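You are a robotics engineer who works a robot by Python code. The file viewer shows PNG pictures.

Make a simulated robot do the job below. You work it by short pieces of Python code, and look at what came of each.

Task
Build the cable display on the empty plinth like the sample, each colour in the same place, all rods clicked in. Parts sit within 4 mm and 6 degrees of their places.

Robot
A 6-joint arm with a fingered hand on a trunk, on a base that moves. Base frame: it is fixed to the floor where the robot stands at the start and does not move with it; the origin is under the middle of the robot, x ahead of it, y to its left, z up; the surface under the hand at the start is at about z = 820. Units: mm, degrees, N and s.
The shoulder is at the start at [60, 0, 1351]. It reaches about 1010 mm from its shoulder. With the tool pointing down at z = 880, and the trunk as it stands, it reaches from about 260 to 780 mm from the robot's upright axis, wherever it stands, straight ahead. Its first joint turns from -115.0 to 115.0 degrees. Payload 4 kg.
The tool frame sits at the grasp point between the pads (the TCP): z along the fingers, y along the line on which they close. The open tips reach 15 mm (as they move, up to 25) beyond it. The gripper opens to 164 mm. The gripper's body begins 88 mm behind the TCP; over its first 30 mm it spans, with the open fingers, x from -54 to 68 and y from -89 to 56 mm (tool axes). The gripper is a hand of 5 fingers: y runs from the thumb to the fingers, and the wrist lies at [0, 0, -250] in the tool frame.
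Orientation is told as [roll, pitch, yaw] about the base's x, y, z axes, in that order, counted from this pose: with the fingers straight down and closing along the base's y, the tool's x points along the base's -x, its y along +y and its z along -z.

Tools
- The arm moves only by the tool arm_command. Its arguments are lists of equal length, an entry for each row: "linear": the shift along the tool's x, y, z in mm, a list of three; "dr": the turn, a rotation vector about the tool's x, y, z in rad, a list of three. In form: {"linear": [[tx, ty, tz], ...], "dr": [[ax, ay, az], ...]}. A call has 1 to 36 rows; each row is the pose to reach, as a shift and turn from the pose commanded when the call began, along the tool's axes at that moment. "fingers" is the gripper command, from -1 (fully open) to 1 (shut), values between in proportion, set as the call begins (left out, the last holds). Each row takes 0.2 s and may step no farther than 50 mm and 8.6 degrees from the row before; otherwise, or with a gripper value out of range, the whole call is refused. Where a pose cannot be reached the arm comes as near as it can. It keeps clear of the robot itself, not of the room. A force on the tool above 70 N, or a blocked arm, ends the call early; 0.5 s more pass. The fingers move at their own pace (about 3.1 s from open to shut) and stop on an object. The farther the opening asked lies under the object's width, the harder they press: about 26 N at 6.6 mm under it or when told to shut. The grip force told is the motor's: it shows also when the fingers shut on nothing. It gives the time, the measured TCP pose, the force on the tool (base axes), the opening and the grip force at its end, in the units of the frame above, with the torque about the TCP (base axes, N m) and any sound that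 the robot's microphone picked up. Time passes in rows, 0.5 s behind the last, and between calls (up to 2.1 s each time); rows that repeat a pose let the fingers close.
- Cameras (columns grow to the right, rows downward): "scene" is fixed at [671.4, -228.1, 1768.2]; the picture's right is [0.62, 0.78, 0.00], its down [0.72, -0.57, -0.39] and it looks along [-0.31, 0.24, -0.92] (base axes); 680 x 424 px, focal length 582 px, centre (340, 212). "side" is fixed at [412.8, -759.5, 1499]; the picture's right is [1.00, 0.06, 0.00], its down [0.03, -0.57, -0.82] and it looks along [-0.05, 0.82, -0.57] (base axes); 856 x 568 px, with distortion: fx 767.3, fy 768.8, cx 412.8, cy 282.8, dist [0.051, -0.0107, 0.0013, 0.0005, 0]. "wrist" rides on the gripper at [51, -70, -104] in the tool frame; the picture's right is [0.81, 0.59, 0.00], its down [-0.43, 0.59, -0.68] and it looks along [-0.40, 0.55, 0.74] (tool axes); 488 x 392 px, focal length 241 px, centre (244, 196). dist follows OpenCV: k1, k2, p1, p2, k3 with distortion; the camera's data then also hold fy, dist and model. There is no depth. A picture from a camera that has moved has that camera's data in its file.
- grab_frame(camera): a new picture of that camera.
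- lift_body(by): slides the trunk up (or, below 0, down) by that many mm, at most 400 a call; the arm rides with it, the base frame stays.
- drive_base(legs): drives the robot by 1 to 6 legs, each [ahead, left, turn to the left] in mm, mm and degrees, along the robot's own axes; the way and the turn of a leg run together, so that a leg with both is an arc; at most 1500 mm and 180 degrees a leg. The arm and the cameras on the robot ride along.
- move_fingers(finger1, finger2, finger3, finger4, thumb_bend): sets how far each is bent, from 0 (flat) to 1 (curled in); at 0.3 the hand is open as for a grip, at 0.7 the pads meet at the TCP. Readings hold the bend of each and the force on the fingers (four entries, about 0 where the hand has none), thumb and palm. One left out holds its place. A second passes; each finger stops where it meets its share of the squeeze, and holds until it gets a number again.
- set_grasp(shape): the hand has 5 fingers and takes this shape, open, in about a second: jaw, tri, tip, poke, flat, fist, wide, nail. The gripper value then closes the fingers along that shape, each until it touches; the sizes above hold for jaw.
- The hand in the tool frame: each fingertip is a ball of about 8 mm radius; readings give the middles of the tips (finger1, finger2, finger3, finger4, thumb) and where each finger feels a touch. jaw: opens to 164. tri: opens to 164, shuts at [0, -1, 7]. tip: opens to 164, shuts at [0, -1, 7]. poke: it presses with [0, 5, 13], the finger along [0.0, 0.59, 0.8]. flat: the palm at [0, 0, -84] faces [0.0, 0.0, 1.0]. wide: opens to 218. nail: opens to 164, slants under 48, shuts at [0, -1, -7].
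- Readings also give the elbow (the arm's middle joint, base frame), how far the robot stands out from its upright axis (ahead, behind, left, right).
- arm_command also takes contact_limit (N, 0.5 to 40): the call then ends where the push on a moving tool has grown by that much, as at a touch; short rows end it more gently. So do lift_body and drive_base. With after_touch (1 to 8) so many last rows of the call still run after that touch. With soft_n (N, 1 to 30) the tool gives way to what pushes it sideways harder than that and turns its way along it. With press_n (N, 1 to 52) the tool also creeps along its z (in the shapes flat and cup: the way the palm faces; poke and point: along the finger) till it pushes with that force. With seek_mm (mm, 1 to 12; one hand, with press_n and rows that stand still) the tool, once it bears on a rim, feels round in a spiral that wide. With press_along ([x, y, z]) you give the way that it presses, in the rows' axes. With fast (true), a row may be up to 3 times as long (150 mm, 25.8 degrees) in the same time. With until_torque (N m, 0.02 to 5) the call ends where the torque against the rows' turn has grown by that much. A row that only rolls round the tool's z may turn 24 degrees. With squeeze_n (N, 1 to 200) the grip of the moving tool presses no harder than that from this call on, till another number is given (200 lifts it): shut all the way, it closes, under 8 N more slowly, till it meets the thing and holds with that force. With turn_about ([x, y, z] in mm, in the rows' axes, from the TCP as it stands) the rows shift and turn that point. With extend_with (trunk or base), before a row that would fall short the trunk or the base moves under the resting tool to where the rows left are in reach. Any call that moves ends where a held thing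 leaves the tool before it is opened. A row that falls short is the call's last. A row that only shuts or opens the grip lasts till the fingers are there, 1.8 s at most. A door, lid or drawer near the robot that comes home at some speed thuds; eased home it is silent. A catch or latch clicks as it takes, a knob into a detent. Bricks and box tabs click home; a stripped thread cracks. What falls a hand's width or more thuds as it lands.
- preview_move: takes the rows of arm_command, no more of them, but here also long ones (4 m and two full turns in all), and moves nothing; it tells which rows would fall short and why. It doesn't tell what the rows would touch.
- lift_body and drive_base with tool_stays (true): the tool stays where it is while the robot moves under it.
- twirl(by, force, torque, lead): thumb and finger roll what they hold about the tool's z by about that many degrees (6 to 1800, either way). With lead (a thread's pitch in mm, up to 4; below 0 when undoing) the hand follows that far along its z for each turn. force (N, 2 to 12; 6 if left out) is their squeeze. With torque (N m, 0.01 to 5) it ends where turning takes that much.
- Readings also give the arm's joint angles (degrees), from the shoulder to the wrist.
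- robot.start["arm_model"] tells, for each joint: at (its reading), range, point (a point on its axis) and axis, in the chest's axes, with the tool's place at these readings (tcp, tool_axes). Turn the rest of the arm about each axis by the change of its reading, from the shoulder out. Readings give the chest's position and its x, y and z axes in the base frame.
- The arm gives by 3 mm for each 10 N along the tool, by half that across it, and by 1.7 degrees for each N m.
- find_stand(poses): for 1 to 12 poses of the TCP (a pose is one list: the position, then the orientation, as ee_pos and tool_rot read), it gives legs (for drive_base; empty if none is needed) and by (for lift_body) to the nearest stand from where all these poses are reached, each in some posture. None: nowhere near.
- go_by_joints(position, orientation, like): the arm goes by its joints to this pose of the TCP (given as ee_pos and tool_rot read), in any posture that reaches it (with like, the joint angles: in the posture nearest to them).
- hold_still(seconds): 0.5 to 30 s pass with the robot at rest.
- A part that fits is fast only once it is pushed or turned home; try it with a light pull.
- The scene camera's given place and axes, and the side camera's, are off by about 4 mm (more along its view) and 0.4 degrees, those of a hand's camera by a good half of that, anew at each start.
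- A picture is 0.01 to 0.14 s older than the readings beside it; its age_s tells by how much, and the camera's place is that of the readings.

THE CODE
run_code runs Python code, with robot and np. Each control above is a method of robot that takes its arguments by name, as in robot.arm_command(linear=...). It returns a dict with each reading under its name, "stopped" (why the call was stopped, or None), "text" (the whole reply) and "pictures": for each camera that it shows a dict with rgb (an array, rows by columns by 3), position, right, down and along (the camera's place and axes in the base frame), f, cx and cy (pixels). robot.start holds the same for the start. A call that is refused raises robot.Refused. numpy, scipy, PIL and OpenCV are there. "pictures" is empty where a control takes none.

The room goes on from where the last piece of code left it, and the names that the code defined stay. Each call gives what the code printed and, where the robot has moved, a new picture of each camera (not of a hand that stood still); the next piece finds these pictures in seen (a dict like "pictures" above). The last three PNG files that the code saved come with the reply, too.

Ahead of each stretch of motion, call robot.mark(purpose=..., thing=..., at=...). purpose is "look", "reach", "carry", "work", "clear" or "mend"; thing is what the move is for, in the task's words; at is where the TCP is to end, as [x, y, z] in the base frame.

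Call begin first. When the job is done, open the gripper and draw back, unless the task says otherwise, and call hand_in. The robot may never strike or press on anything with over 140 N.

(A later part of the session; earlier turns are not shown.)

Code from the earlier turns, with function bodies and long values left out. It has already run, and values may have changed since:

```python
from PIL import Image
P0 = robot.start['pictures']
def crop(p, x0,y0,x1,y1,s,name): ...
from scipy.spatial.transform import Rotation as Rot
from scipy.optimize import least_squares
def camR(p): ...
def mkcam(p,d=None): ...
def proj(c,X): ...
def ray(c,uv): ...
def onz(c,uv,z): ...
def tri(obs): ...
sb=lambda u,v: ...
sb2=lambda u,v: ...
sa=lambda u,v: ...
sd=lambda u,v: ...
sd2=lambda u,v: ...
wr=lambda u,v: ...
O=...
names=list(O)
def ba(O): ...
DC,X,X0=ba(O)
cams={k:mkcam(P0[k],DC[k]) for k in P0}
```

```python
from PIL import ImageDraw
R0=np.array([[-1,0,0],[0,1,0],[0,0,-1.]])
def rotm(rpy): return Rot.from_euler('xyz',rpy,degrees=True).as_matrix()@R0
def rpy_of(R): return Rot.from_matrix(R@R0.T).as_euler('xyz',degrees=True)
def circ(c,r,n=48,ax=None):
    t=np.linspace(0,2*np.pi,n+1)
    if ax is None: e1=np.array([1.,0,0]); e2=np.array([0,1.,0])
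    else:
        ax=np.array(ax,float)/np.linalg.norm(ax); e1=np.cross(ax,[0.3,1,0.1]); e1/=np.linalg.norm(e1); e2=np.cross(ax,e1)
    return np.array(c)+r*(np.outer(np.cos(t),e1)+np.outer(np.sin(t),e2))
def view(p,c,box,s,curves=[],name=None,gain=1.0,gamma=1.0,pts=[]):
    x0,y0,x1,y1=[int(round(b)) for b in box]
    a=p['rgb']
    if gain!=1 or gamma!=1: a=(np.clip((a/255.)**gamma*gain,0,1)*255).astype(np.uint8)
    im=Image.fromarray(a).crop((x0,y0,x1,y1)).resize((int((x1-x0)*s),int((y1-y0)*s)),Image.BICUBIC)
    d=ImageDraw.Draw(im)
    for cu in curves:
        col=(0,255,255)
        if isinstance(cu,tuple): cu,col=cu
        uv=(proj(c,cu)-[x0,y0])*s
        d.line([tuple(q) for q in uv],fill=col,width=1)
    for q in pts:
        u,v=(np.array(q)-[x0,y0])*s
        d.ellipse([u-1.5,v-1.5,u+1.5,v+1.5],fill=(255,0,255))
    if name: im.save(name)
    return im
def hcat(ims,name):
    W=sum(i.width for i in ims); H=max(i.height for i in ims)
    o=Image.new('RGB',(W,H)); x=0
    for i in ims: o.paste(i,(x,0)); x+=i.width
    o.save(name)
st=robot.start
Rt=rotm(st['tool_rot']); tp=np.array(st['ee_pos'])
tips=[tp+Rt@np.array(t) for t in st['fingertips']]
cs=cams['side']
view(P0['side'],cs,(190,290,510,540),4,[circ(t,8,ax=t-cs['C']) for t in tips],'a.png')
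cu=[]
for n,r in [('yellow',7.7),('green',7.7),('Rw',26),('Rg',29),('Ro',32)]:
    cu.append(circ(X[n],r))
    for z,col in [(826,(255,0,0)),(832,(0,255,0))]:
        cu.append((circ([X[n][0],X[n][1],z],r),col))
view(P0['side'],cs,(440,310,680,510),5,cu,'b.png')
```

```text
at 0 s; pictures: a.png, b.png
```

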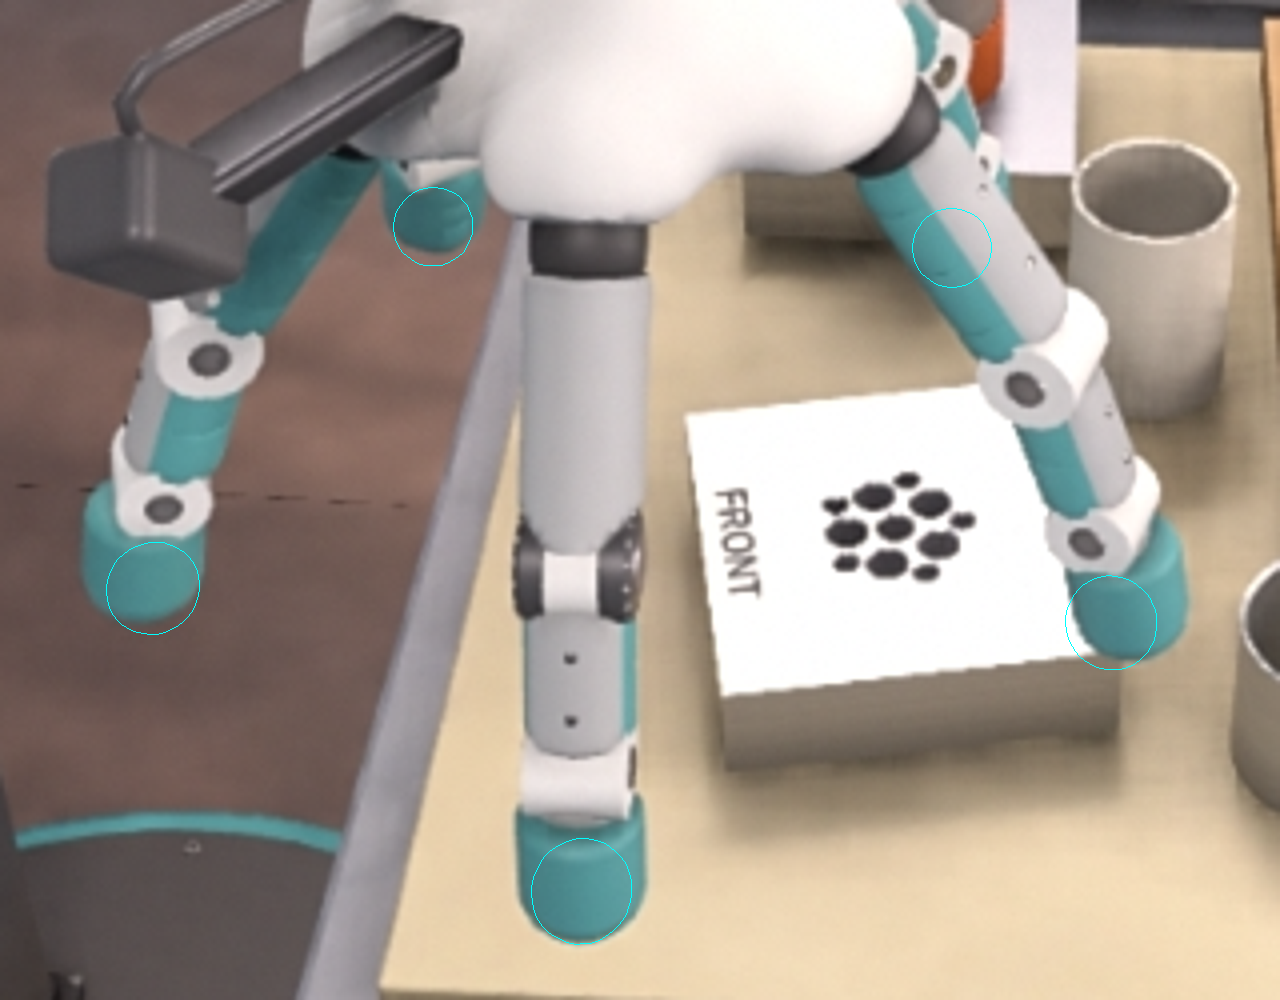

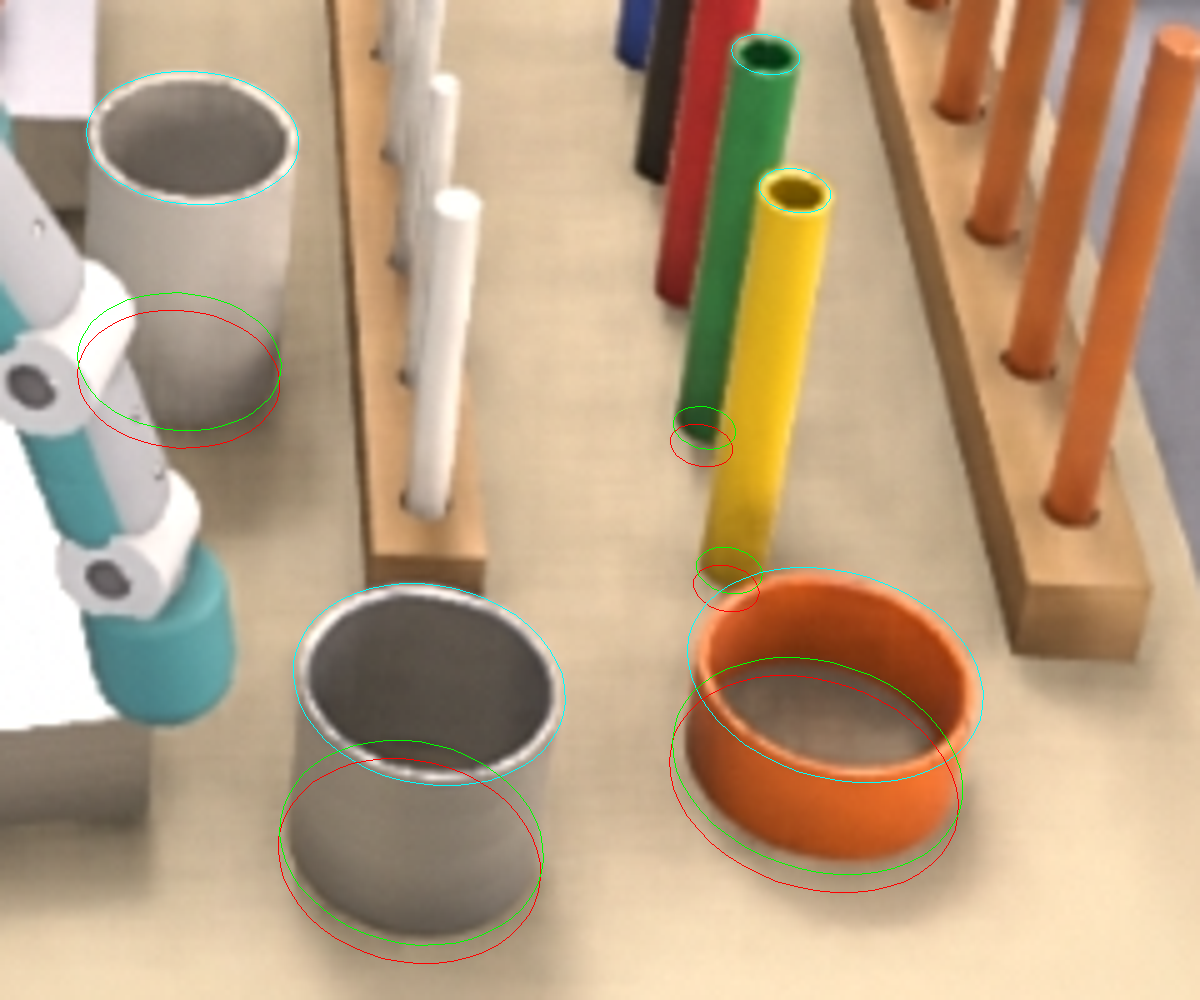

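```python
from scipy.ndimage import map_coordinates, gaussian_filter
def samp(img,uv):
    return np.stack([map_coordinates(img[...,k],[uv[...,1]-0.5,uv[...,0]-0.5],order=3,mode='nearest',prefilter=True) for k in range(3)],-1)
def sil(c,A,B,r,t):
    # silhouette points of the cylinder A->B at parameters t; returns (2,n,3)
    A=np.array(A,float);B=np.array(B,float); a=(B-A)/np.linalg.norm(B-A)
    v=c['C']-A; v=v-a*(v@a); D=np.linalg.norm(v); v/=D; w=np.cross(a,v)
    ca=r/D; sa_=np.sqrt(1-ca*ca)
    base=A+np.outer(t,B-A)
    return np.array([base+r*(ca*v+s*sa_*w) for s in (1,-1)])
def cylcurves(c,A,B,r):
    s=sil(c,A,B,r,np.array([0,1.])); ax=np.array(B)-np.array(A)
    return [s[0],s[1],circ(A,r,ax=ax),circ(B,r,ax=ax)]
def edge_offsets(img,uv,nrm,w=2.0,grp=1):
    # uv,nrm (n,2); offset of strongest colour edge along normal, averaged over groups of grp samples
    s=np.arange(-w-0.5,w+0.51,0.125)
    pts=uv[:,None,:]+s[None,:,None]*nrm[:,None,:]
    pr=samp(img,pts)
    n=len(uv)//grp
    pr=pr[:n*grp].reshape(n,grp,len(s),3).mean(1)
    g=np.linalg.norm(pr[:,8:]-pr[:,:-8],axis=-1); sm=s[4:-4]
    out=[];wt=[]
    for gi in g:
        k=int(np.argmax(gi*np.exp(-0.5*(sm/(1.2*w))**2)))
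        while 0<k<len(sm)-1 and (gi[k+1]>gi[k] or gi[k-1]>gi[k]): k+= 1 if gi[k+1]>gi[k-1] else -1
        if k==0 or k==len(sm)-1: out.append(0.); wt.append(0.); continue
        den=gi[k-1]-2*gi[k]+gi[k+1]
        out.append(sm[k]+(0.125*0.5*(gi[k-1]-gi[k+1])/den if den<0 else 0)); wt.append(gi[k])
    return np.array(out),np.array(wt),uv[:n*grp].reshape(n,grp,2).mean(1),nrm[:n*grp].reshape(n,grp,2).mean(1)
def cyl_edges(p,c,A,B,r,t0,t1,n=12,grp=4,w=2.0,sides=(0,1)):
    t=np.linspace(t0,t1,n*grp); S=sil(c,A,B,r,t); img=p['rgb'].astype(float); out=[]
    ctr=proj(c,np.array(A)+np.outer(t,np.array(B)-np.array(A)))
    for k in sides:
        uv=proj(c,S[k]); d=uv[-1]-uv[0]; d/=np.linalg.norm(d); nr=np.array([d[1],-d[0]])
        if nr@(uv[0]-ctr[0])<0: nr=-nr
        o,wt,u,nn=edge_offsets(img,uv,np.tile(nr,(len(uv),1)),w,grp)
        tt=t.reshape(n,grp).mean(1)
        for i in range(n):
            if wt[i]>8: out.append((k,tt[i],u[i]+o[i]*nr,nr,wt[i]))
    return out
def cyl_res(c,E,A,B,r):
    if not E: return np.zeros(0)
    t=np.array([e[1] for e in E]); S=sil(c,A,B,r,t)
    k=np.array([e[0] for e in E]); uv=proj(c,S[k,np.arange(len(E))])
    return np.array([(uv[i]-e[2])@e[3]*min(1,e[4]/30) for i,e in enumerate(E)])
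def fit_cyl(pics,cams,A,B,r,tr,fitr=True,vert=False,it=3,w=2.0,prior=3.0):
    A=np.array(A,float);B=np.array(B,float); A0=A.copy();B0=B.copy()
    for _ in range(it):
        E={k:cyl_edges(pics[k],cams[k],A,B,r,*tr[k][:2],w=w,sides=(tr[k][2] if len(tr[k])>2 else (0,1))) for k in tr}
        def un(x):
            a=A+[x[0],x[1],0]; b=B+[x[2],x[3],0]
            if vert: b=np.array([a[0],a[1],B[2]])
            return a,b,(r+x[4] if fitr else r)
        def res(x):
            a,b,rr=un(x)
            return np.r_[np.concatenate([cyl_res(cams[k],E[k],a,b,rr) for k in tr])/0.2,(a-A0)[:2]/prior,(b-B0)[:2]/prior,x*0.01]
        s=least_squares(res,np.zeros(5),loss='cauchy')
        A,B,r=un(s.x); w=max(1.3,w*0.7)
    return A,B,r,{k:(len(E[k]),round(float(np.median(np.abs(cyl_res(cams[k],E[k],A,B,r)))),2) if E[k] else None) for k in tr},E
for n,r,zb in [('w0',5,857),('w1',3.4,857),('w2',3.4,857),('w3',3.4,857),('w4',3.4,857),('w5',3.4,857),('c1',5.5,857),('c2',5.5,857),('c3',5.5,857),('c4',5.5,857),('c5',5.5,857),('yellow',7.6,832),('green',7.6,832),('red',7.6,832),('black',7.6,832),('blue',7.6,832),('Rw',25.5,832),('Rg',28,832),('Ro',30.5,832)]:
    A=X[n]; B=np.array([A[0],A[1],zb])
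    tr={'scene':(0.1,0.9),'side':(0.05,0.9 if n in('w0','c1','yellow','Rw','Rg','Ro') else 0.4)}
    if n in ('w0','w1','w2','c1','c2','yellow','Rw','Rg','Ro','black','blue'): tr['wrist']=(0.1,0.9)
    a,b,rr,q,_=fit_cyl(P0,cams,A,B,r,tr,vert=n[0]=='R')
    print(n,a,b,round(2*rr,2),q)
```

```text
w0 [505.72 -92.26 948.24] [505.74 -92.01 857.  ] 8.99 {'scene': (24, 0.05), 'side': (24, 0.14), 'wrist': (24, 0.34)}
w1 [506.4  -49.43 948.89] [504.55 -46.67 857.  ] 5.58 {'scene': (24, 0.12), 'side': (21, 0.19), 'wrist': (21, 0.2)}
w2 [505.78  -6.79 948.84] [506.58  -6.3  857.  ] 5.26 {'scene': (24, 0.22), 'side': (20, 0.17), 'wrist': (23, 0.4)}
w3 [506.43  36.3  949.12] [506.23  37.96 857.  ] 4.94 {'scene': (24, 0.16), 'side': (20, 0.09)}
w4 [506.8   79.44 950.07] [506.01  80.76 857.  ] 4.87 {'scene': (24, 0.11), 'side': (19, 0.11)}
w5 [505.92 123.1  949.32] [505.16 123.38 857.  ] 6.75 {'scene': (17, 0.07), 'side': (21, 0.1)}
c1 [655.06 -84.44 995.51] [654.41 -86.85 857.  ] 10.32 {'scene': (23, 0.12), 'side': (24, 0.07), 'wrist': (24, 0.29)}
c2 [655.95 -33.62 995.37] [653.84 -36.71 857.  ] 10.46 {'scene': (22, 0.23), 'side': (24, 0.1), 'wrist': (24, 0.26)}
c3 [655.14  13.89 995.09] [654.81  14.64 857.  ] 10.47 {'scene': (24, 0.06), 'side': (24, 0.11)}
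c4 [655.01  63.7  995.61] [655.1   61.87 857.  ] 10.26 {'scene': (24, 0.09), 'side': (24, 0.11)}
c5 [656.18 115.64 995.17] [654.92 113.37 857.  ] 10.6 {'scene': (22, 0.11), 'side': (24, 0.1)}
yellow [579.35 -84.35 949.56] [580.44 -84.1  832.  ] 15.16 {'scene': (21, 0.18), 'side': (24, 0.22), 'wrist': (24, 0.38)}
green [580.19 -34.38 949.8 ] [579.53 -33.1  832.  ] 15.91 {'scene': (24, 0.06), 'side': (23, 0.08)}
red [580.34  16.07 949.95] [579.77  16.41 832.  ] 15.79 {'scene': (24, 0.05), 'side': (20, 0.08)}
black [580.67  63.04 949.66] [579.71  64.78 832.  ] 14.11 {'scene': (24, 0.06), 'side': (20, 0.09), 'wrist': (21, 0.2)}
blue [580.68 114.55 950.3 ] [580.33 114.76 832.  ] 14.91 {'scene': (24, 0.03), 'side': (19, 0.08), 'wrist': (24, 0.18)}
Rw [449.43 -17.49 905.33] [449.43 -17.49 832.  ] 50.2 {'scene': (20, 0.13), 'side': (21, 0.17), 'wrist': (23, 0.14)}
Rg [ 498.29 -173.14  881.8 ] [ 498.29 -173.14  832.  ] 54.19 {'scene': (16, 0.48), 'side': (21, 0.17), 'wrist': (23, 0.08)}
Ro [ 592.83 -142.14  861.2 ] [ 592.83 -142.14  832.  ] 58.44 {'scene': (21, 0.06), 'side': (21, 0.36), 'wrist': (20, 0.09)}
at 0 s; pictures: none, as the robot has not moved
```

```python
robot.mark(purpose="reach",thing="thin white rod",at=[505,-49,946])
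r=robot.set_grasp(shape='tri')
print(r['text'])
last=r
```

```text
t: 0.9
ee_pos: [343.2, -349.9, 1104.1]
tool_rot: [0.1, 0.0, 0.0]
ft_force: [-0.9, -0.3, 0.7]
moment: [0.0, 0.0, -0.01]
grip_width: 164.1
gripper_force: 0.0
shape: tri
bend: [0.02, 0.3, 0.3, 0.02, 0.27]
finger forces: [0.0, 0.0, 0.0, 0.0, 0.1, 0.0]
fingertips: [[111.1, -35.3, -10.0], [53.7, 73.6, 7.0], [-52.8, 73.0, 7.5], [-111.4, -36.3, -9.7], [-0.1, -89.6, 7.2]]
joint angles: [51.1, 23.8, 0.0, 120.0, 0.0, 36.3, -141.0]
elbow: [169.8, -137.6, 1661.6]
trunk travel left (down, up): [-879.0, 111.0]
robot x, y, heading: [-1.6, -0.3, -0.3]
stands out: [467.0, 310.0, 308.0, 448.0]
chest position: [0.9, -1.1, 1350.6]
chest axes: [[1.0, 0.0, -0.0007], [0.0, 1.0, 0.0005], [0.0007, -0.0005, 1.0]]
at 1 s; pictures: scene, wrist, side
```

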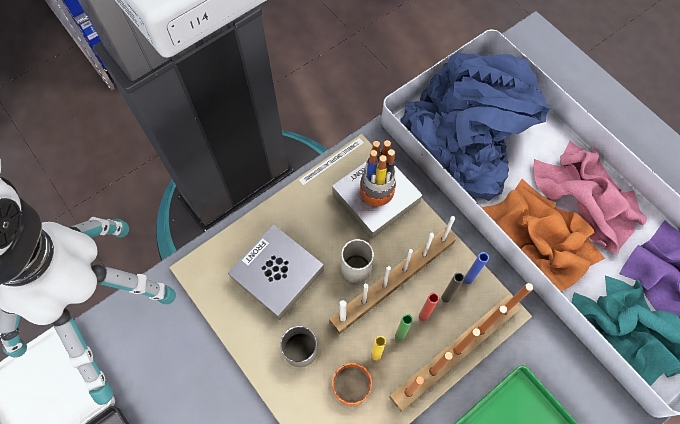

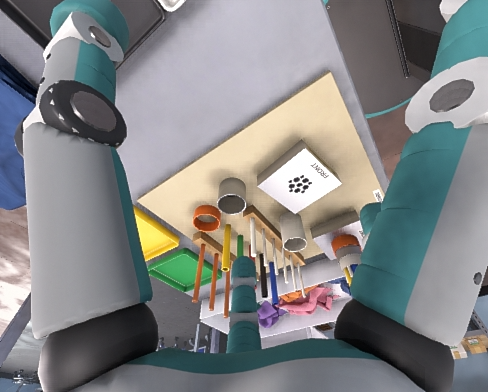

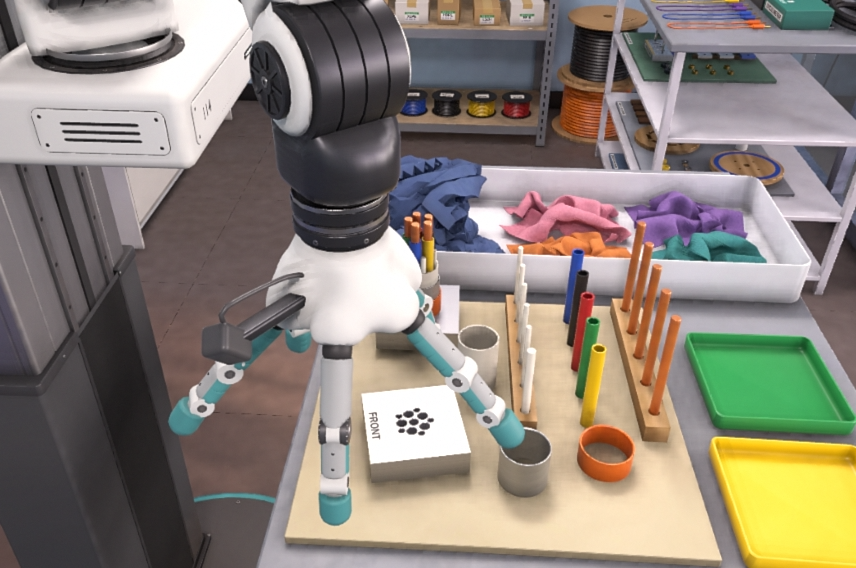

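```python
P1=seen
def onplane(c,uv,p0,n):
    d=ray(c,uv); return c['C']+d*((p0-c['C'])@n)/(d@n)
er=Rt@np.array([np.cos(np.radians(198)),np.sin(np.radians(198)),0]); en=np.cross(er,[0,0,1.])
if en[1]>0: en=-en
for nm,uv,off in [('pip',(446.2,387),10),('dip',(461.2,425.7),9),('base',(415,320),0),('pipflat',(459,382.5),10),('dipflat',(485.5,420.5),9)]:
    q=onplane(cs,uv,tp+off*en,en)-tp
    print(nm,q@er,-q[2])
crop(P1['side'],390,280,540,460,5,'a.png')
# refine the hole pattern: dark-blob centroids in each start picture
def holes(cx,cy,ang,Rb=14.2,Rs=19.7,z=867.1):
    H={'h0':np.array([cx,cy,z])}
    for i in range(5):
        a=np.radians(ang+180-72*i); H['H%d'%(i+1)]=np.array([cx+Rb*np.cos(a),cy+Rb*np.sin(a),z])
        a=np.radians(ang+180-36-72*i); H['h%d'%(i+1)]=np.array([cx+Rs*np.cos(a),cy+Rs*np.sin(a),z])
    return H
def circ_edges(p,c,C,r,w=1.2,n=16,ax=None,arc=None):
    t=np.linspace(0,2*np.pi,n*2,endpoint=False) if arc is None else np.linspace(arc[0],arc[1],n*2)
    e=np.c_[np.cos(t),np.sin(t),0*t]; tg=np.c_[-np.sin(t),np.cos(t),0*t]
    uv=proj(c,C+r*e); d=proj(c,C+r*e+0.05*tg)-uv; d/=np.linalg.norm(d,axis=1)[:,None]
    nr=np.c_[d[:,1],-d[:,0]]; nr*=np.sign(np.sum(nr*(uv-proj(c,C)),1))[:,None]
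    o,wt,u,nn=edge_offsets(p['rgb'].astype(float),uv,nr,w,1)
    ok=wt>10
    return e[ok],(u+o[:,None]*nn)[ok],nn[ok],wt[ok]
def fit_holes(p,c,x0,use=None,fix=False):
    x=np.array(x0,float)
    for _ in range(3):
        H=holes(*x[:5]); rad=lambda n,x:(x[5] if n=='h0' else x[6] if n[0]=='H' else x[7])
        E={n:circ_edges(p,c,H[n],rad(n,x),w=0.8) for n in (use or H)}
        xs=x.copy()
        def res(x):
            H=holes(*x[:5])
            return np.r_[np.concatenate([np.sum((proj(c,H[n]+rad(n,x)*E[n][0])-E[n][1])*E[n][2],1)*np.minimum(1,E[n][3]/80) for n in E])/0.15,(x-np.array(x0))[2:]*(100 if fix else 0.01)]
        x=least_squares(res,x,loss='cauchy').x
    return x
for k in P0:
    print(k,fit_holes(P0[k],cams[k],[375.6,-127.4,11.4,14.2,19.7,5,6,3.7]))
print('side',fit_holes(P1['side'],cs,[375.6,-127.4,11.4,14.2,19.7,5,6,3.7]))
print('scene',fit_holes(P1['scene'],cams['scene'],[375.6,-127.4,11.4,14.2,19.7,5,6,3.7]))
```

```text
pip 75.43795835858204 -51.96002122123582
dip 86.50930254207924 -19.83980098163488
base 49.71597257334025 -92.83275705165852
pipflat 84.05657843532056 -58.71464290920153
dipflat 103.03251565228682 -30.67545662905013
scene [ 375.69 -127.46   11.43   13.89   19.33    5.24    5.89    3.58]
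wrist [ 375.88 -127.09   11.36   14.01   19.61    4.94    5.54    3.07]
side [ 375.86 -127.73   11.61   13.98   19.54    5.31    5.81    3.46]
side [ 375.86 -127.72   11.61   13.98   19.55    5.31    5.82    3.46]
scene [ 375.69 -127.47   11.42   13.89   19.33    5.24    5.9     3.58]
at 1 s; pictures: a.png
```

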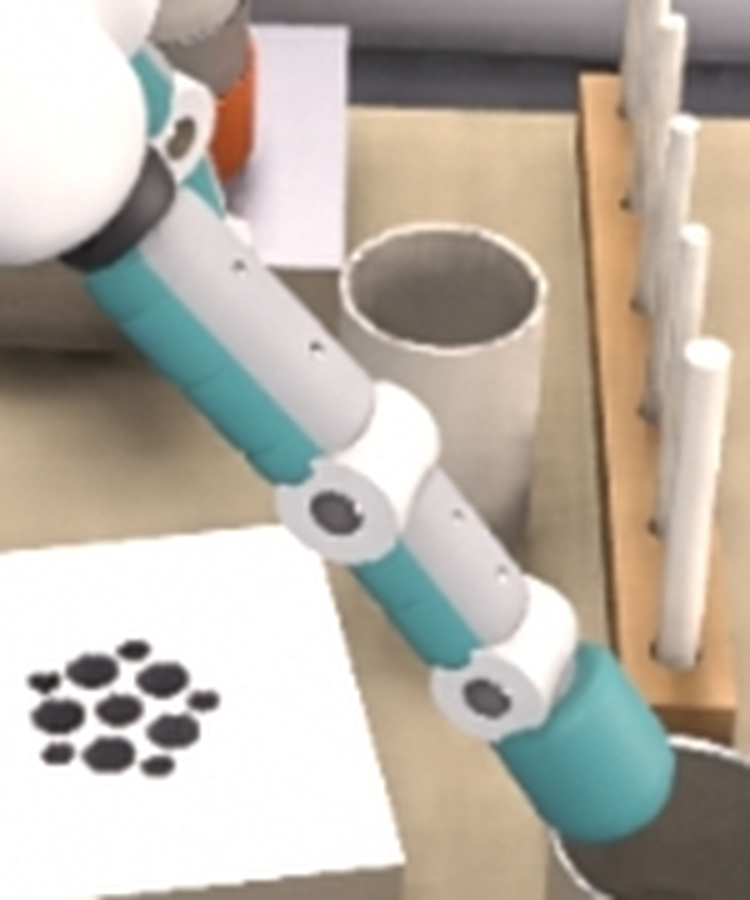

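```python
HP=holes(375.8,-127.5,11.5,14.0,19.55)
ZP=867.1; ZM=832.0
PART={'w0':[505.3,-91.9,949],'w1':[505.4,-49.0,949],'w2':[505.3,-6.1,949],'w3':[505.8,36.8,949],'w4':[506,79.2,949],'w5':[505.7,122.8,949],
 'c1':[654.9,-84.7,995.3],'c2':[655.3,-34.5,995.3],'c3':[655.1,14.5,995.3],'c4':[655.1,64.2,995.3],'c5':[655.7,115,995.3],
 'yellow':[580,-84.2,950],'green':[580.1,-34.4,950],'red':[580.2,15.7,950],'black':[580.3,64.9,950],'blue':[580.4,114.7,950],
 'Rw':[449.3,-17.3,905],'Rg':[498.6,-172,882],'Ro':[592.2,-143,861.5]}
PART={k:np.array(v,float) for k,v in PART.items()}
RAD={**{'w%d'%i:3.0 for i in range(1,6)},'w0':4.6,**{'c%d'%i:5.25 for i in range(1,6)},**{k:7.6 for k in('yellow','green','red','black','blue')},'Rw':25.2,'Rg':27.3,'Ro':29.6}
OBS={k:(v[0],v[1],RAD[k],v[2]) for k,v in PART.items()}
OBS['sample']=(370.6,90.8,23,1008); OBS['sample2']=(370.6,90.8,30,942); OBS['splinth']=(370.6,90.8,70,868); OBS['plinth']=(375.8,-127.5,70,867)
for i,y in enumerate(np.arange(-100,140,15.)): OBS['rkw%d'%i]=(505,y,16,857); OBS['rkc%d'%i]=(655,y,17,857)
for i,x in enumerate(np.arange(250,850,30.)): OBS['bin%d'%i]=(x,290,100,935)
def handpts(op):
    rho=8+op/2; f=op/164; zt=7+40*f*(1-f)
    act=[(48,-97),(45+30*f,-46),(28+58*f,-14-6*f+zt-7),(rho+1,zt)]
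    idle=[(48,-97),(84,-58.7),(103,-30.7),(117,-10)]
    out=[]
    for ang,ch in [(-90,act),(54,act),(126,act),(-18,idle),(198,idle)]:
        e=np.array([np.cos(np.radians(ang)),np.sin(np.radians(ang))])
        for (r0,z0),(r1,z1) in zip(ch[:-1],ch[1:]):
            for t in np.linspace(0,1,6): out.append([*(e*(r0+t*(r1-r0))),z0+t*(z1-z0),9.5 if ch is act else 11])
    out+= [[51,-70,-110,22],[0,0,-140,56]]+[[40*np.cos(a),40*np.sin(a),-100,16] for a in np.linspace(0,6.28,10)]+[[0,0,-100,16],[20,0,-100,16],[-20,0,-100,16],[0,20,-100,16],[0,-20,-100,16]]
    return np.array(out)
def clear(p,R,op,skip=(),held=None):
    h=handpts(op)
    if held is not None: h=np.r_[h,[[0,0,z,held[1]] for z in np.linspace(10,held[0]-held[1],25)]]
    W=p+h[:,:3]@R.T; best=(np.min(W[:,2]-h[:,3]-ZM),'mat')
    for k,(x,y,r_,zt) in OBS.items():
        if k in skip: continue
        dr=np.hypot(W[:,0]-x,W[:,1]-y)-r_; dz=W[:,2]-zt
        d=np.where((dr>0)&(dz>0),np.hypot(dr,dz),np.maximum(dr,dz))-h[:,3]
        if d.min()<best[0]: best=(d.min(),k)
    return round(float(best[0]),1),best[1]
def Ryaw(y): return rotm([0,0,y])
for n in ['w1','w2','w3','w4','w5','w0']:
    print(n,[(y,)+clear(PART[n]+[0,0,-1],Ryaw(y),22,skip=(n,)) for y in (-40,-20,-6,0,12,25,40)])
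from scipy.spatial.transform import Slerp
def pose(r=None):
    r=r or last
    return np.array(r['ee_pos'],float),rotm(r['tool_rot'])
def spline(pts,rad):
    pts=[np.array(p,float) for p in pts]; out=[pts[0]]
    if np.isscalar(rad): rad=[rad]*len(pts)
    for i in range(1,len(pts)-1):
        a,b,c=pts[i-1],pts[i],pts[i+1]; la,lc=np.linalg.norm(b-a),np.linalg.norm(c-b)
        ra=min(rad[i-1],la*(0.5 if i>1 else 0.95)); rc=min(rad[i-1],lc*(0.5 if i<len(pts)-2 else 0.95))
        s=b+(a-b)*ra/max(la,1e-9); e=b+(c-b)*rc/max(lc,1e-9)
        for t in np.linspace(0,1,15): out.append((1-t)**2*s+2*t*(1-t)*b+t*t*e)
    out.append(pts[-1]); return np.array(out)
def plan(pts,R1=None,rad=30,v=42,acc=14,rs=(0.0,1.0),nmin=1,v0=None,dec=None,start=None):
    p0,Ra=start or pose(); R1=Ra if R1 is None else R1
    C=spline([p0]+list(pts),rad); s=np.r_[0,np.cumsum(np.linalg.norm(np.diff(C,axis=0),axis=1))]; L=max(s[-1],1e-6)
    dec=dec or acc*0.7
    ss=np.linspace(0,L,400); vv=np.minimum(v,np.minimum(np.sqrt(2*acc*(ss+0.3)),np.sqrt(2*dec*(L-ss+0.3))))
    T=np.r_[0,np.cumsum(np.diff(ss)/((vv[1:]+vv[:-1])/2))]
    rv=Rot.from_matrix(Ra.T@R1).as_rotvec()
    n=max(nmin,int(np.ceil(T[-1])))
    while True:
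        si=np.interp(np.arange(1,n+1)/n*T[-1],T,ss)
        u=np.clip(((si/L if L>8 else np.arange(1,n+1)/n)-rs[0])/(rs[1]-rs[0]),0,1); u=0.5*u+0.5*u*u*(3-2*u)
        if np.max(np.diff(np.r_[0,u]))*np.degrees(np.linalg.norm(rv))<8.2: break
        n+=1
    return [(np.array([np.interp(x,s,C[:,k]) for k in range(3)]),Ra@Rot.from_rotvec(rv*ui).as_matrix()) for x,ui in zip(si,u)]
def rows(path,start=None):
    p0,Ra=start or pose()
    return dict(linear=[(Ra.T@(p-p0)).round(3).tolist() for p,R in path],dr=[Rot.from_matrix(Ra.T@R).as_rotvec().round(5).tolist() for p,R in path])
def pclear(path,op,skip=(),held=None):
    o=[]
    ops=op if not np.isscalar(op) else [op]*len(path)
    for (a,b,oo) in zip([pose()]+path[:-1],path,ops):
        for t in (0.5,1): o.append(clear(a[0]+(b[0]-a[0])*t,b[1],oo,skip,held))
    return min(o)
LOG=[]
KEYS=['t','ee_pos','tool_rot','ft_force','moment','grip_width','gripper_force','finger forces']
def show(r,full=False):
    if full: print(r['text']); return
    known=('t:','ee_pos','tool_rot','ft_force','moment','grip_width','gripper_force','shape','bend','finger forces','fingertips','joint angles','elbow','trunk travel','robot x','stands out','chest')
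    print(' | '.join('%s %s'%(k,r[k]) for k in KEYS if k in r),'| STOP' if r['stopped'] else '',r['stopped'] or '')
    for l in r['text'].split('\n'):
        if not l.startswith(known): print('   >>',l)
def fv(op): return float(np.clip(1-2*op/164,-1,1))
def go(path,op=None,full=False,**kw):
    global last
    a=rows(path)
    if op is not None: a['fingers']=fv(op)
    r=robot.arm_command(**a,**kw); last=r; LOG.append(r); show(r,full); return r
g=PART['w1']+[0,0,-1]
path=plan([g+[-25,-45,85],g+[0,0,45],g],Ryaw(0),rad=60,v=36)
ops=[max(22,164-53*0.2*(i)) for i in range(len(path))]
print(len(path),pclear(path,ops,skip=('w1',)))
for (p,R),o in zip(path,ops): print(p,round(o),clear(p,R,o,skip=('w1',)))
print(robot.preview_move(**rows(path))['text'])
```

```text
w1 [(-40, -0.5, 'w2'), (-20, 3.0, 'w2'), (-6, -1.5, 'w0'), (0, -2.1, 'w0'), (12, 0.1, 'w0'), (25, 1.2, 'w2'), (40, -0.5, 'w2')]
w2 [(-40, -0.6, 'w3'), (-20, 2.5, 'yellow'), (-6, -0.1, 'w1'), (0, -0.8, 'w1'), (12, 1.5, 'w1'), (25, 1.0, 'w3'), (40, -0.4, 'w3')]
w3 [(-40, -5.4, 'sample'), (-20, 2.1, 'green'), (-6, -0.3, 'w2'), (0, -0.8, 'w2'), (12, 1.8, 'w2'), (25, 0.7, 'w4'), (40, -0.9, 'w4')]
w4 [(-40, 0.1, 'w5'), (-20, -14.1, 'sample'), (-6, -0.6, 'w3'), (0, -1.2, 'w3'), (12, 1.2, 'w3'), (25, 1.9, 'w5'), (40, 0.0, 'w5')]
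w5 [(-40, -0.3, 'red'), (-20, 5.6, 'w4'), (-6, -12.0, 'sample'), (0, -9.8, 'sample'), (12, 1.9, 'w4'), (25, 7.6, 'w4'), (40, 15.6, 'w4')]
w0 [(-40, -0.5, 'w1'), (-20, 3.1, 'w1'), (-6, 10.1, 'w1'), (0, 13.2, 'w1'), (12, 6.8, 'w1'), (25, 1.1, 'w1'), (40, -0.5, 'w1')]
14 (-4.0, 'w0')
[ 347.68 -341.55 1101.78] 164 (229.7, 'plinth')
[ 358.46 -321.44 1096.19] 153 (215.5, 'Rg')
[ 374.37 -291.77 1087.95] 143 (190.5, 'w0')
[ 390.74 -261.23 1079.46] 132 (161.8, 'w0')
[ 407.12 -230.68 1070.98] 122 (134.3, 'w0')
[ 423.49 -200.14 1062.49] 111 (108.8, 'w0')
[ 439.87 -169.6  1054.  ] 100 (86.9, 'w0')
[ 456.24 -139.07 1045.46] 90 (71.2, 'w0')
[ 472.4  -109.05 1034.98] 79 (61.8, 'w0')
[ 487.86  -80.64 1020.05] 69 (53.5, 'w0')
[499.99 -58.74 996.61] 58 (22.1, 'w0')
[504.45 -50.7  971.94] 47 (-0.8, 'w0')
[505.35 -49.1  955.22] 37 (-4.0, 'w0')
[505.4 -49.  948. ] 26 (-3.7, 'w0')
every row is in reach
fingertips at the last pose, as now bent (base frame): [[393.0, -84.0, 958.0], [451.0, 25.0, 941.0], [557.0, 25.0, 941.0], [615.0, -84.0, 958.0], [504.0, -138.0, 941.0]]
at 1 s; pictures: scene, wrist, side
```

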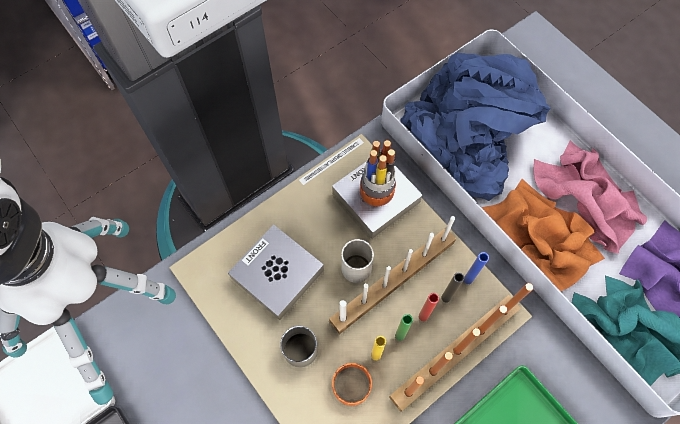

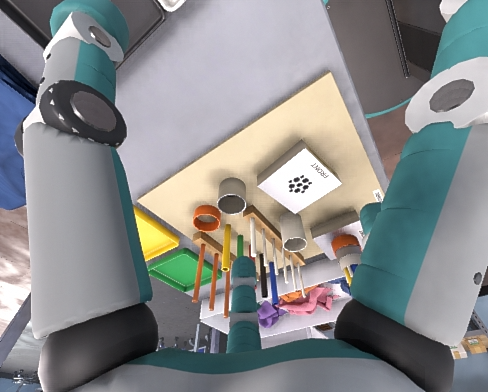

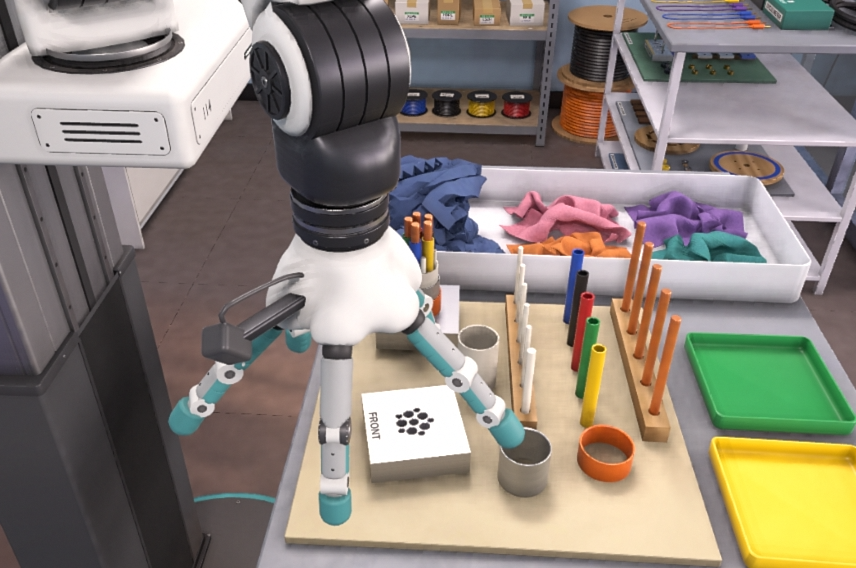

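```python
for n in ['w1','w2','w3','w4','w5','w0']:
    print(n,[(y,)+clear(PART[n]+[0,0,-1],Ryaw(y),22,skip=(n,)) for y in (-110,-100,-90,-80,-70,-60)])
g=PART['w1']+[0,0,-1]
path=plan([g+[-15,-28,85],g+[0,0,50],g],Ryaw(-90),rad=50,v=28,dec=5,rs=(0,0.88))
ops=[max(22,164-53*0.2*(i)) for i in range(len(path))]
print(len(path),pclear(path,ops,skip=('w1',)))
for (p,R),o in zip(path,ops): print(p,rpy_of(R),round(o),clear(p,R,o,skip=('w1',)))
print(robot.preview_move(**rows(path))['text'])
```

```text
w1 [(-110, 1.6, 'w4'), (-100, 9.0, 'w4'), (-90, 20.7, 'w0'), (-80, 17.4, 'w2'), (-70, 12.3, 'w2'), (-60, 6.9, 'w2')]
w2 [(-110, 2.1, 'w5'), (-100, 9.3, 'w5'), (-90, 21.9, 'w3'), (-80, 17.0, 'w3'), (-70, 11.8, 'w3'), (-60, 6.5, 'w3')]
w3 [(-110, 12.6, 'w2'), (-100, 17.7, 'w2'), (-90, 21.7, 'w4'), (-80, 7.1, 'w0'), (-70, 1.1, 'w0'), (-60, 6.4, 'w4')]
w4 [(-110, 12.0, 'bin8'), (-100, 12.0, 'bin7'), (-90, 12.0, 'bin7'), (-80, 8.2, 'w1'), (-70, 1.9, 'w1'), (-60, 7.5, 'w5')]
w5 [(-110, 12.0, 'bin6'), (-100, 12.0, 'bin6'), (-90, 12.0, 'bin5'), (-80, 8.7, 'w2'), (-70, 2.3, 'w2'), (-60, 12.0, 'bin5')]
w0 [(-110, 1.9, 'w3'), (-100, 9.2, 'w3'), (-90, 22.2, 'w1'), (-80, 17.3, 'w1'), (-70, 12.1, 'w1'), (-60, 6.8, 'w1')]
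20 (20.6, 'w0')
[ 347.01 -342.85 1102.26] [ 0.1   0.   -1.09] 164 (230.8, 'Rg')
[ 356.02 -326.14 1097.91] [ 0.1  0.  -4.2] 153 (218.8, 'Rg')
[ 367.63 -304.61 1092.3 ] [ 0.09  0.01 -9.18] 143 (204.4, 'Rg')
[ 379.24 -283.08 1086.69] [  0.09   0.01 -15.08] 132 (188.9, 'w0')
[ 390.86 -261.54 1081.08] [  0.08   0.01 -21.72] 122 (172.4, 'w0')
[ 402.47 -240.01 1075.47] [  0.07   0.02 -28.92] 111 (156.8, 'w0')
[ 414.09 -218.48 1069.86] [  0.06   0.02 -36.5 ] 100 (141.0, 'w0')
[ 425.7  -196.95 1064.25] [  0.05   0.02 -44.28] 90 (119.8, 'w0')
[ 437.32 -175.42 1058.64] [  0.04   0.02 -52.07] 79 (101.6, 'w0')
[ 448.93 -153.88 1053.03] [  0.03   0.02 -59.7 ] 69 (86.7, 'w0')
[ 460.54 -132.35 1047.42] [  0.02   0.02 -66.99] 58 (75.6, 'w0')
[ 472.14 -110.86 1041.64] [  0.02   0.01 -73.74] 47 (68.6, 'w0')
[ 483.48  -89.81 1034.03] [  0.01   0.01 -79.79] 37 (61.8, 'w0')
[ 494.04  -70.2  1022.6 ] [  0.     0.   -84.95] 26 (52.3, 'w0')
[ 501.17  -56.89 1004.83] [  0.     0.   -88.84] 22 (39.9, 'w0')
[503.97 -51.66 986.17] [  0.   0. -90.] 22 (28.0, 'w0')
[505.   -49.75 970.71] [  0.   0. -90.] 22 (21.9, 'w0')
[505.33 -49.14 959.14] [  0.   0. -90.] 22 (20.7, 'w0')
[505.39 -49.01 951.58] [  0.   0. -90.] 22 (20.7, 'w0')
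[505.4 -49.  948. ] [  0.   0. -90.] 22 (20.7, 'w0')
every row is in reach
fingertips at the last pose, as now bent (base frame): [[468.0, 63.0, 958.0], [577.0, 5.0, 941.0], [577.0, -101.0, 941.0], [468.0, -159.0, 958.0], [414.0, -48.0, 941.0]]
at 1 s; pictures: scene, wrist, side
```

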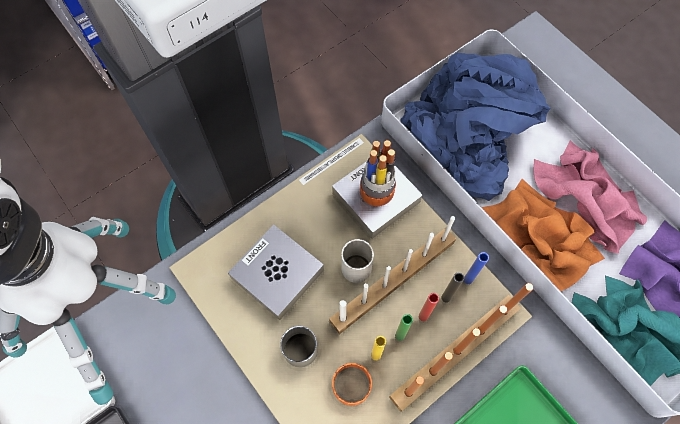

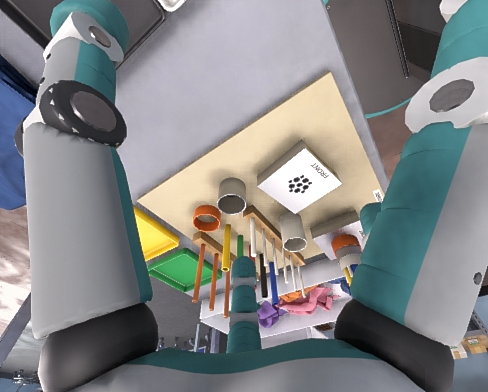

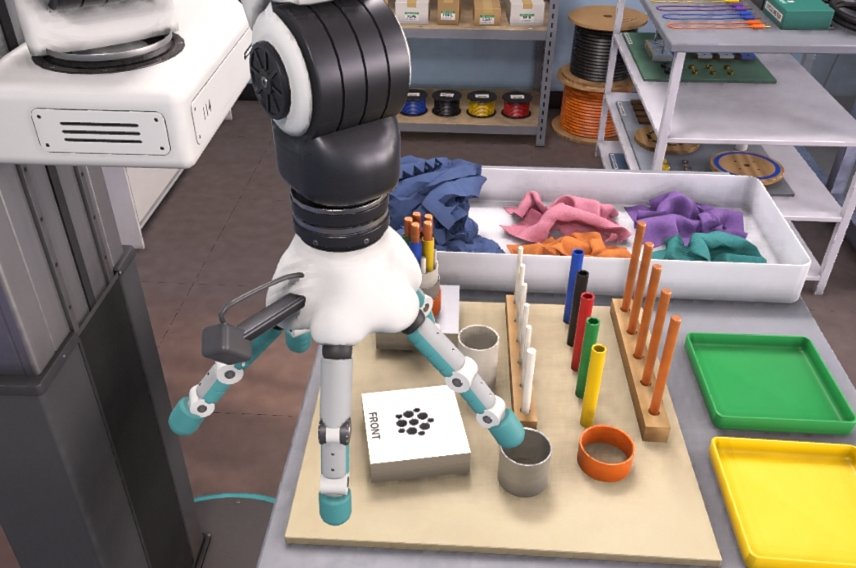

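```python
robot.mark(purpose="reach",thing="thin white rod",at=g.round(1).tolist())
path=plan([g+[-15,-28,85],g+[0,0,55],g+[0,0,26]],Ryaw(-90),rad=40,v=28,dec=6,rs=(0,0.94))
r=go(path,op=22,full=True)
```

```text
t: 5.5
ee_pos: [501.1, -47.0, 974.6]
tool_rot: [-0.1, -0.1, -89.8]
ft_force: [-0.5, 0.9, 0.1]
moment: [0.0, 0.01, 0.02]
grip_width: 21.7
gripper_force: 0.1
shape: tri
bend: [0.0, 0.65, 0.65, 0.0, 0.65]
finger forces: [0.0, 0.0, 0.0, 0.0, 0.0, 0.1]
fingertips: [[113.3, -37.1, -11.5], [10.3, 14.2, 7.0], [-10.7, 14.8, 6.4], [-113.4, -37.3, -10.3], [0.0, -18.5, 7.3]]
joint angles: [6.3, 41.5, 0.0, 117.6, 0.1, 21.0, -6.4]
elbow: [323.4, -26.6, 1589.3]
joints allow a turn about the tool's z of: [180.0, -160.0]
trunk travel left (down, up): [-879.0, 111.0]
robot x, y, heading: [-1.6, -0.3, -0.3]
stands out: [558.0, 310.0, 308.0, 308.0]
chest position: [2.8, 0.6, 1351.0]
chest axes: [[1.0, 0.0, -0.0015], [0.0, 1.0, -0.0006], [0.0015, 0.0006, 1.0]]
at 6 s; pictures: scene, wrist, side
```

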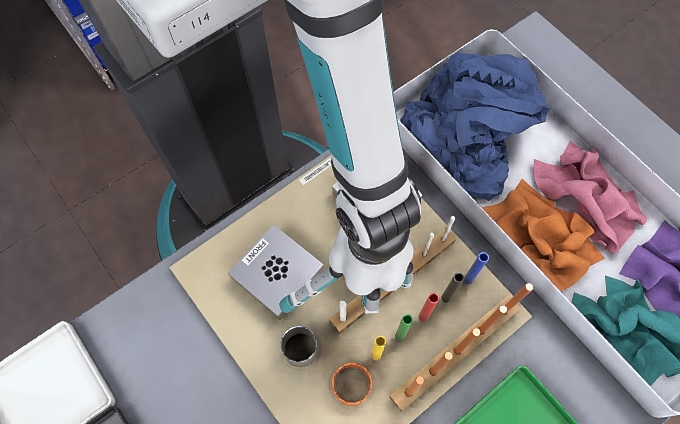

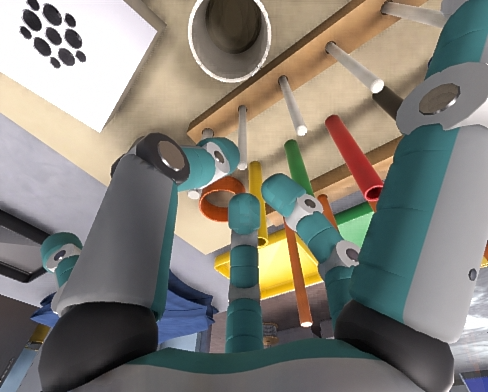

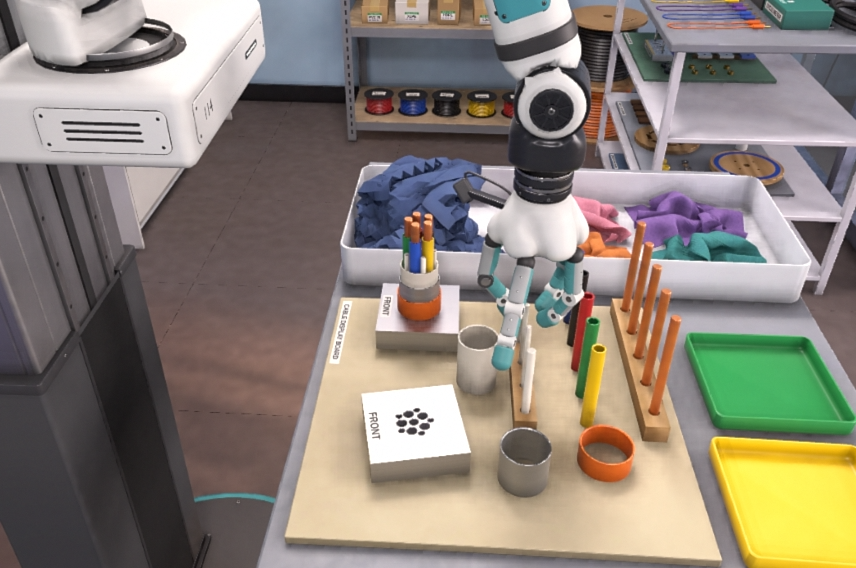

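```python
S=seen
print({k:v for k,v in S['wrist'].items() if k!='rgb'})
def wcam(p): return mkcam(p,DC['wrist'])
cw=wcam(S['wrist'])
tp,Rt=pose()
tips=[tp+Rt@np.array(t) for t in last['fingertips']]
def world_curves(c,skip=()):
    cu=[circ(HP[n],5.25 if n=='h0' else 5.9 if n[0]=='H' else 3.5) for n in HP]
    cu+=[circ(PART[n],RAD[n]) for n in PART if n not in skip]
    return cu
view(S['wrist'],cw,(0,0,400,270),3,world_curves(cw)+[(circ(t,8,ax=t-cw['C']),(255,255,0)) for t in tips],'a.png')
view(S['side'],cs,(390,190,610,400),5,[(circ(t,8,ax=t-cs['C']),(255,255,0)) for t in tips],'b.png')
print(Rt.T@(S['wrist']['position']-tp), (Rt.T@camR(S['wrist']).T).T)
a,b=pose(robot.start);print(b.T@(P0['wrist']['position']-a))
```

```text
{'position': array([ 431.4,    4.1, 1079.5]), 'right': array([ 0.59,  0.81, -0.  ]), 'down': array([ 0.6 , -0.43,  0.68]), 'along': array([ 0.55, -0.4 , -0.74]), 'f': 240.7, 'cx': 244.0, 'cy': 196.0, 'age_s': 0.042}
[  51.16  -69.7  -104.87] [[ 0.81  0.59 -0.  ]
 [-0.44  0.59 -0.68]
 [-0.4   0.55  0.74]]
[  52.42  -69.4  -104.79]
at 6 s; pictures: a.png, b.png
```

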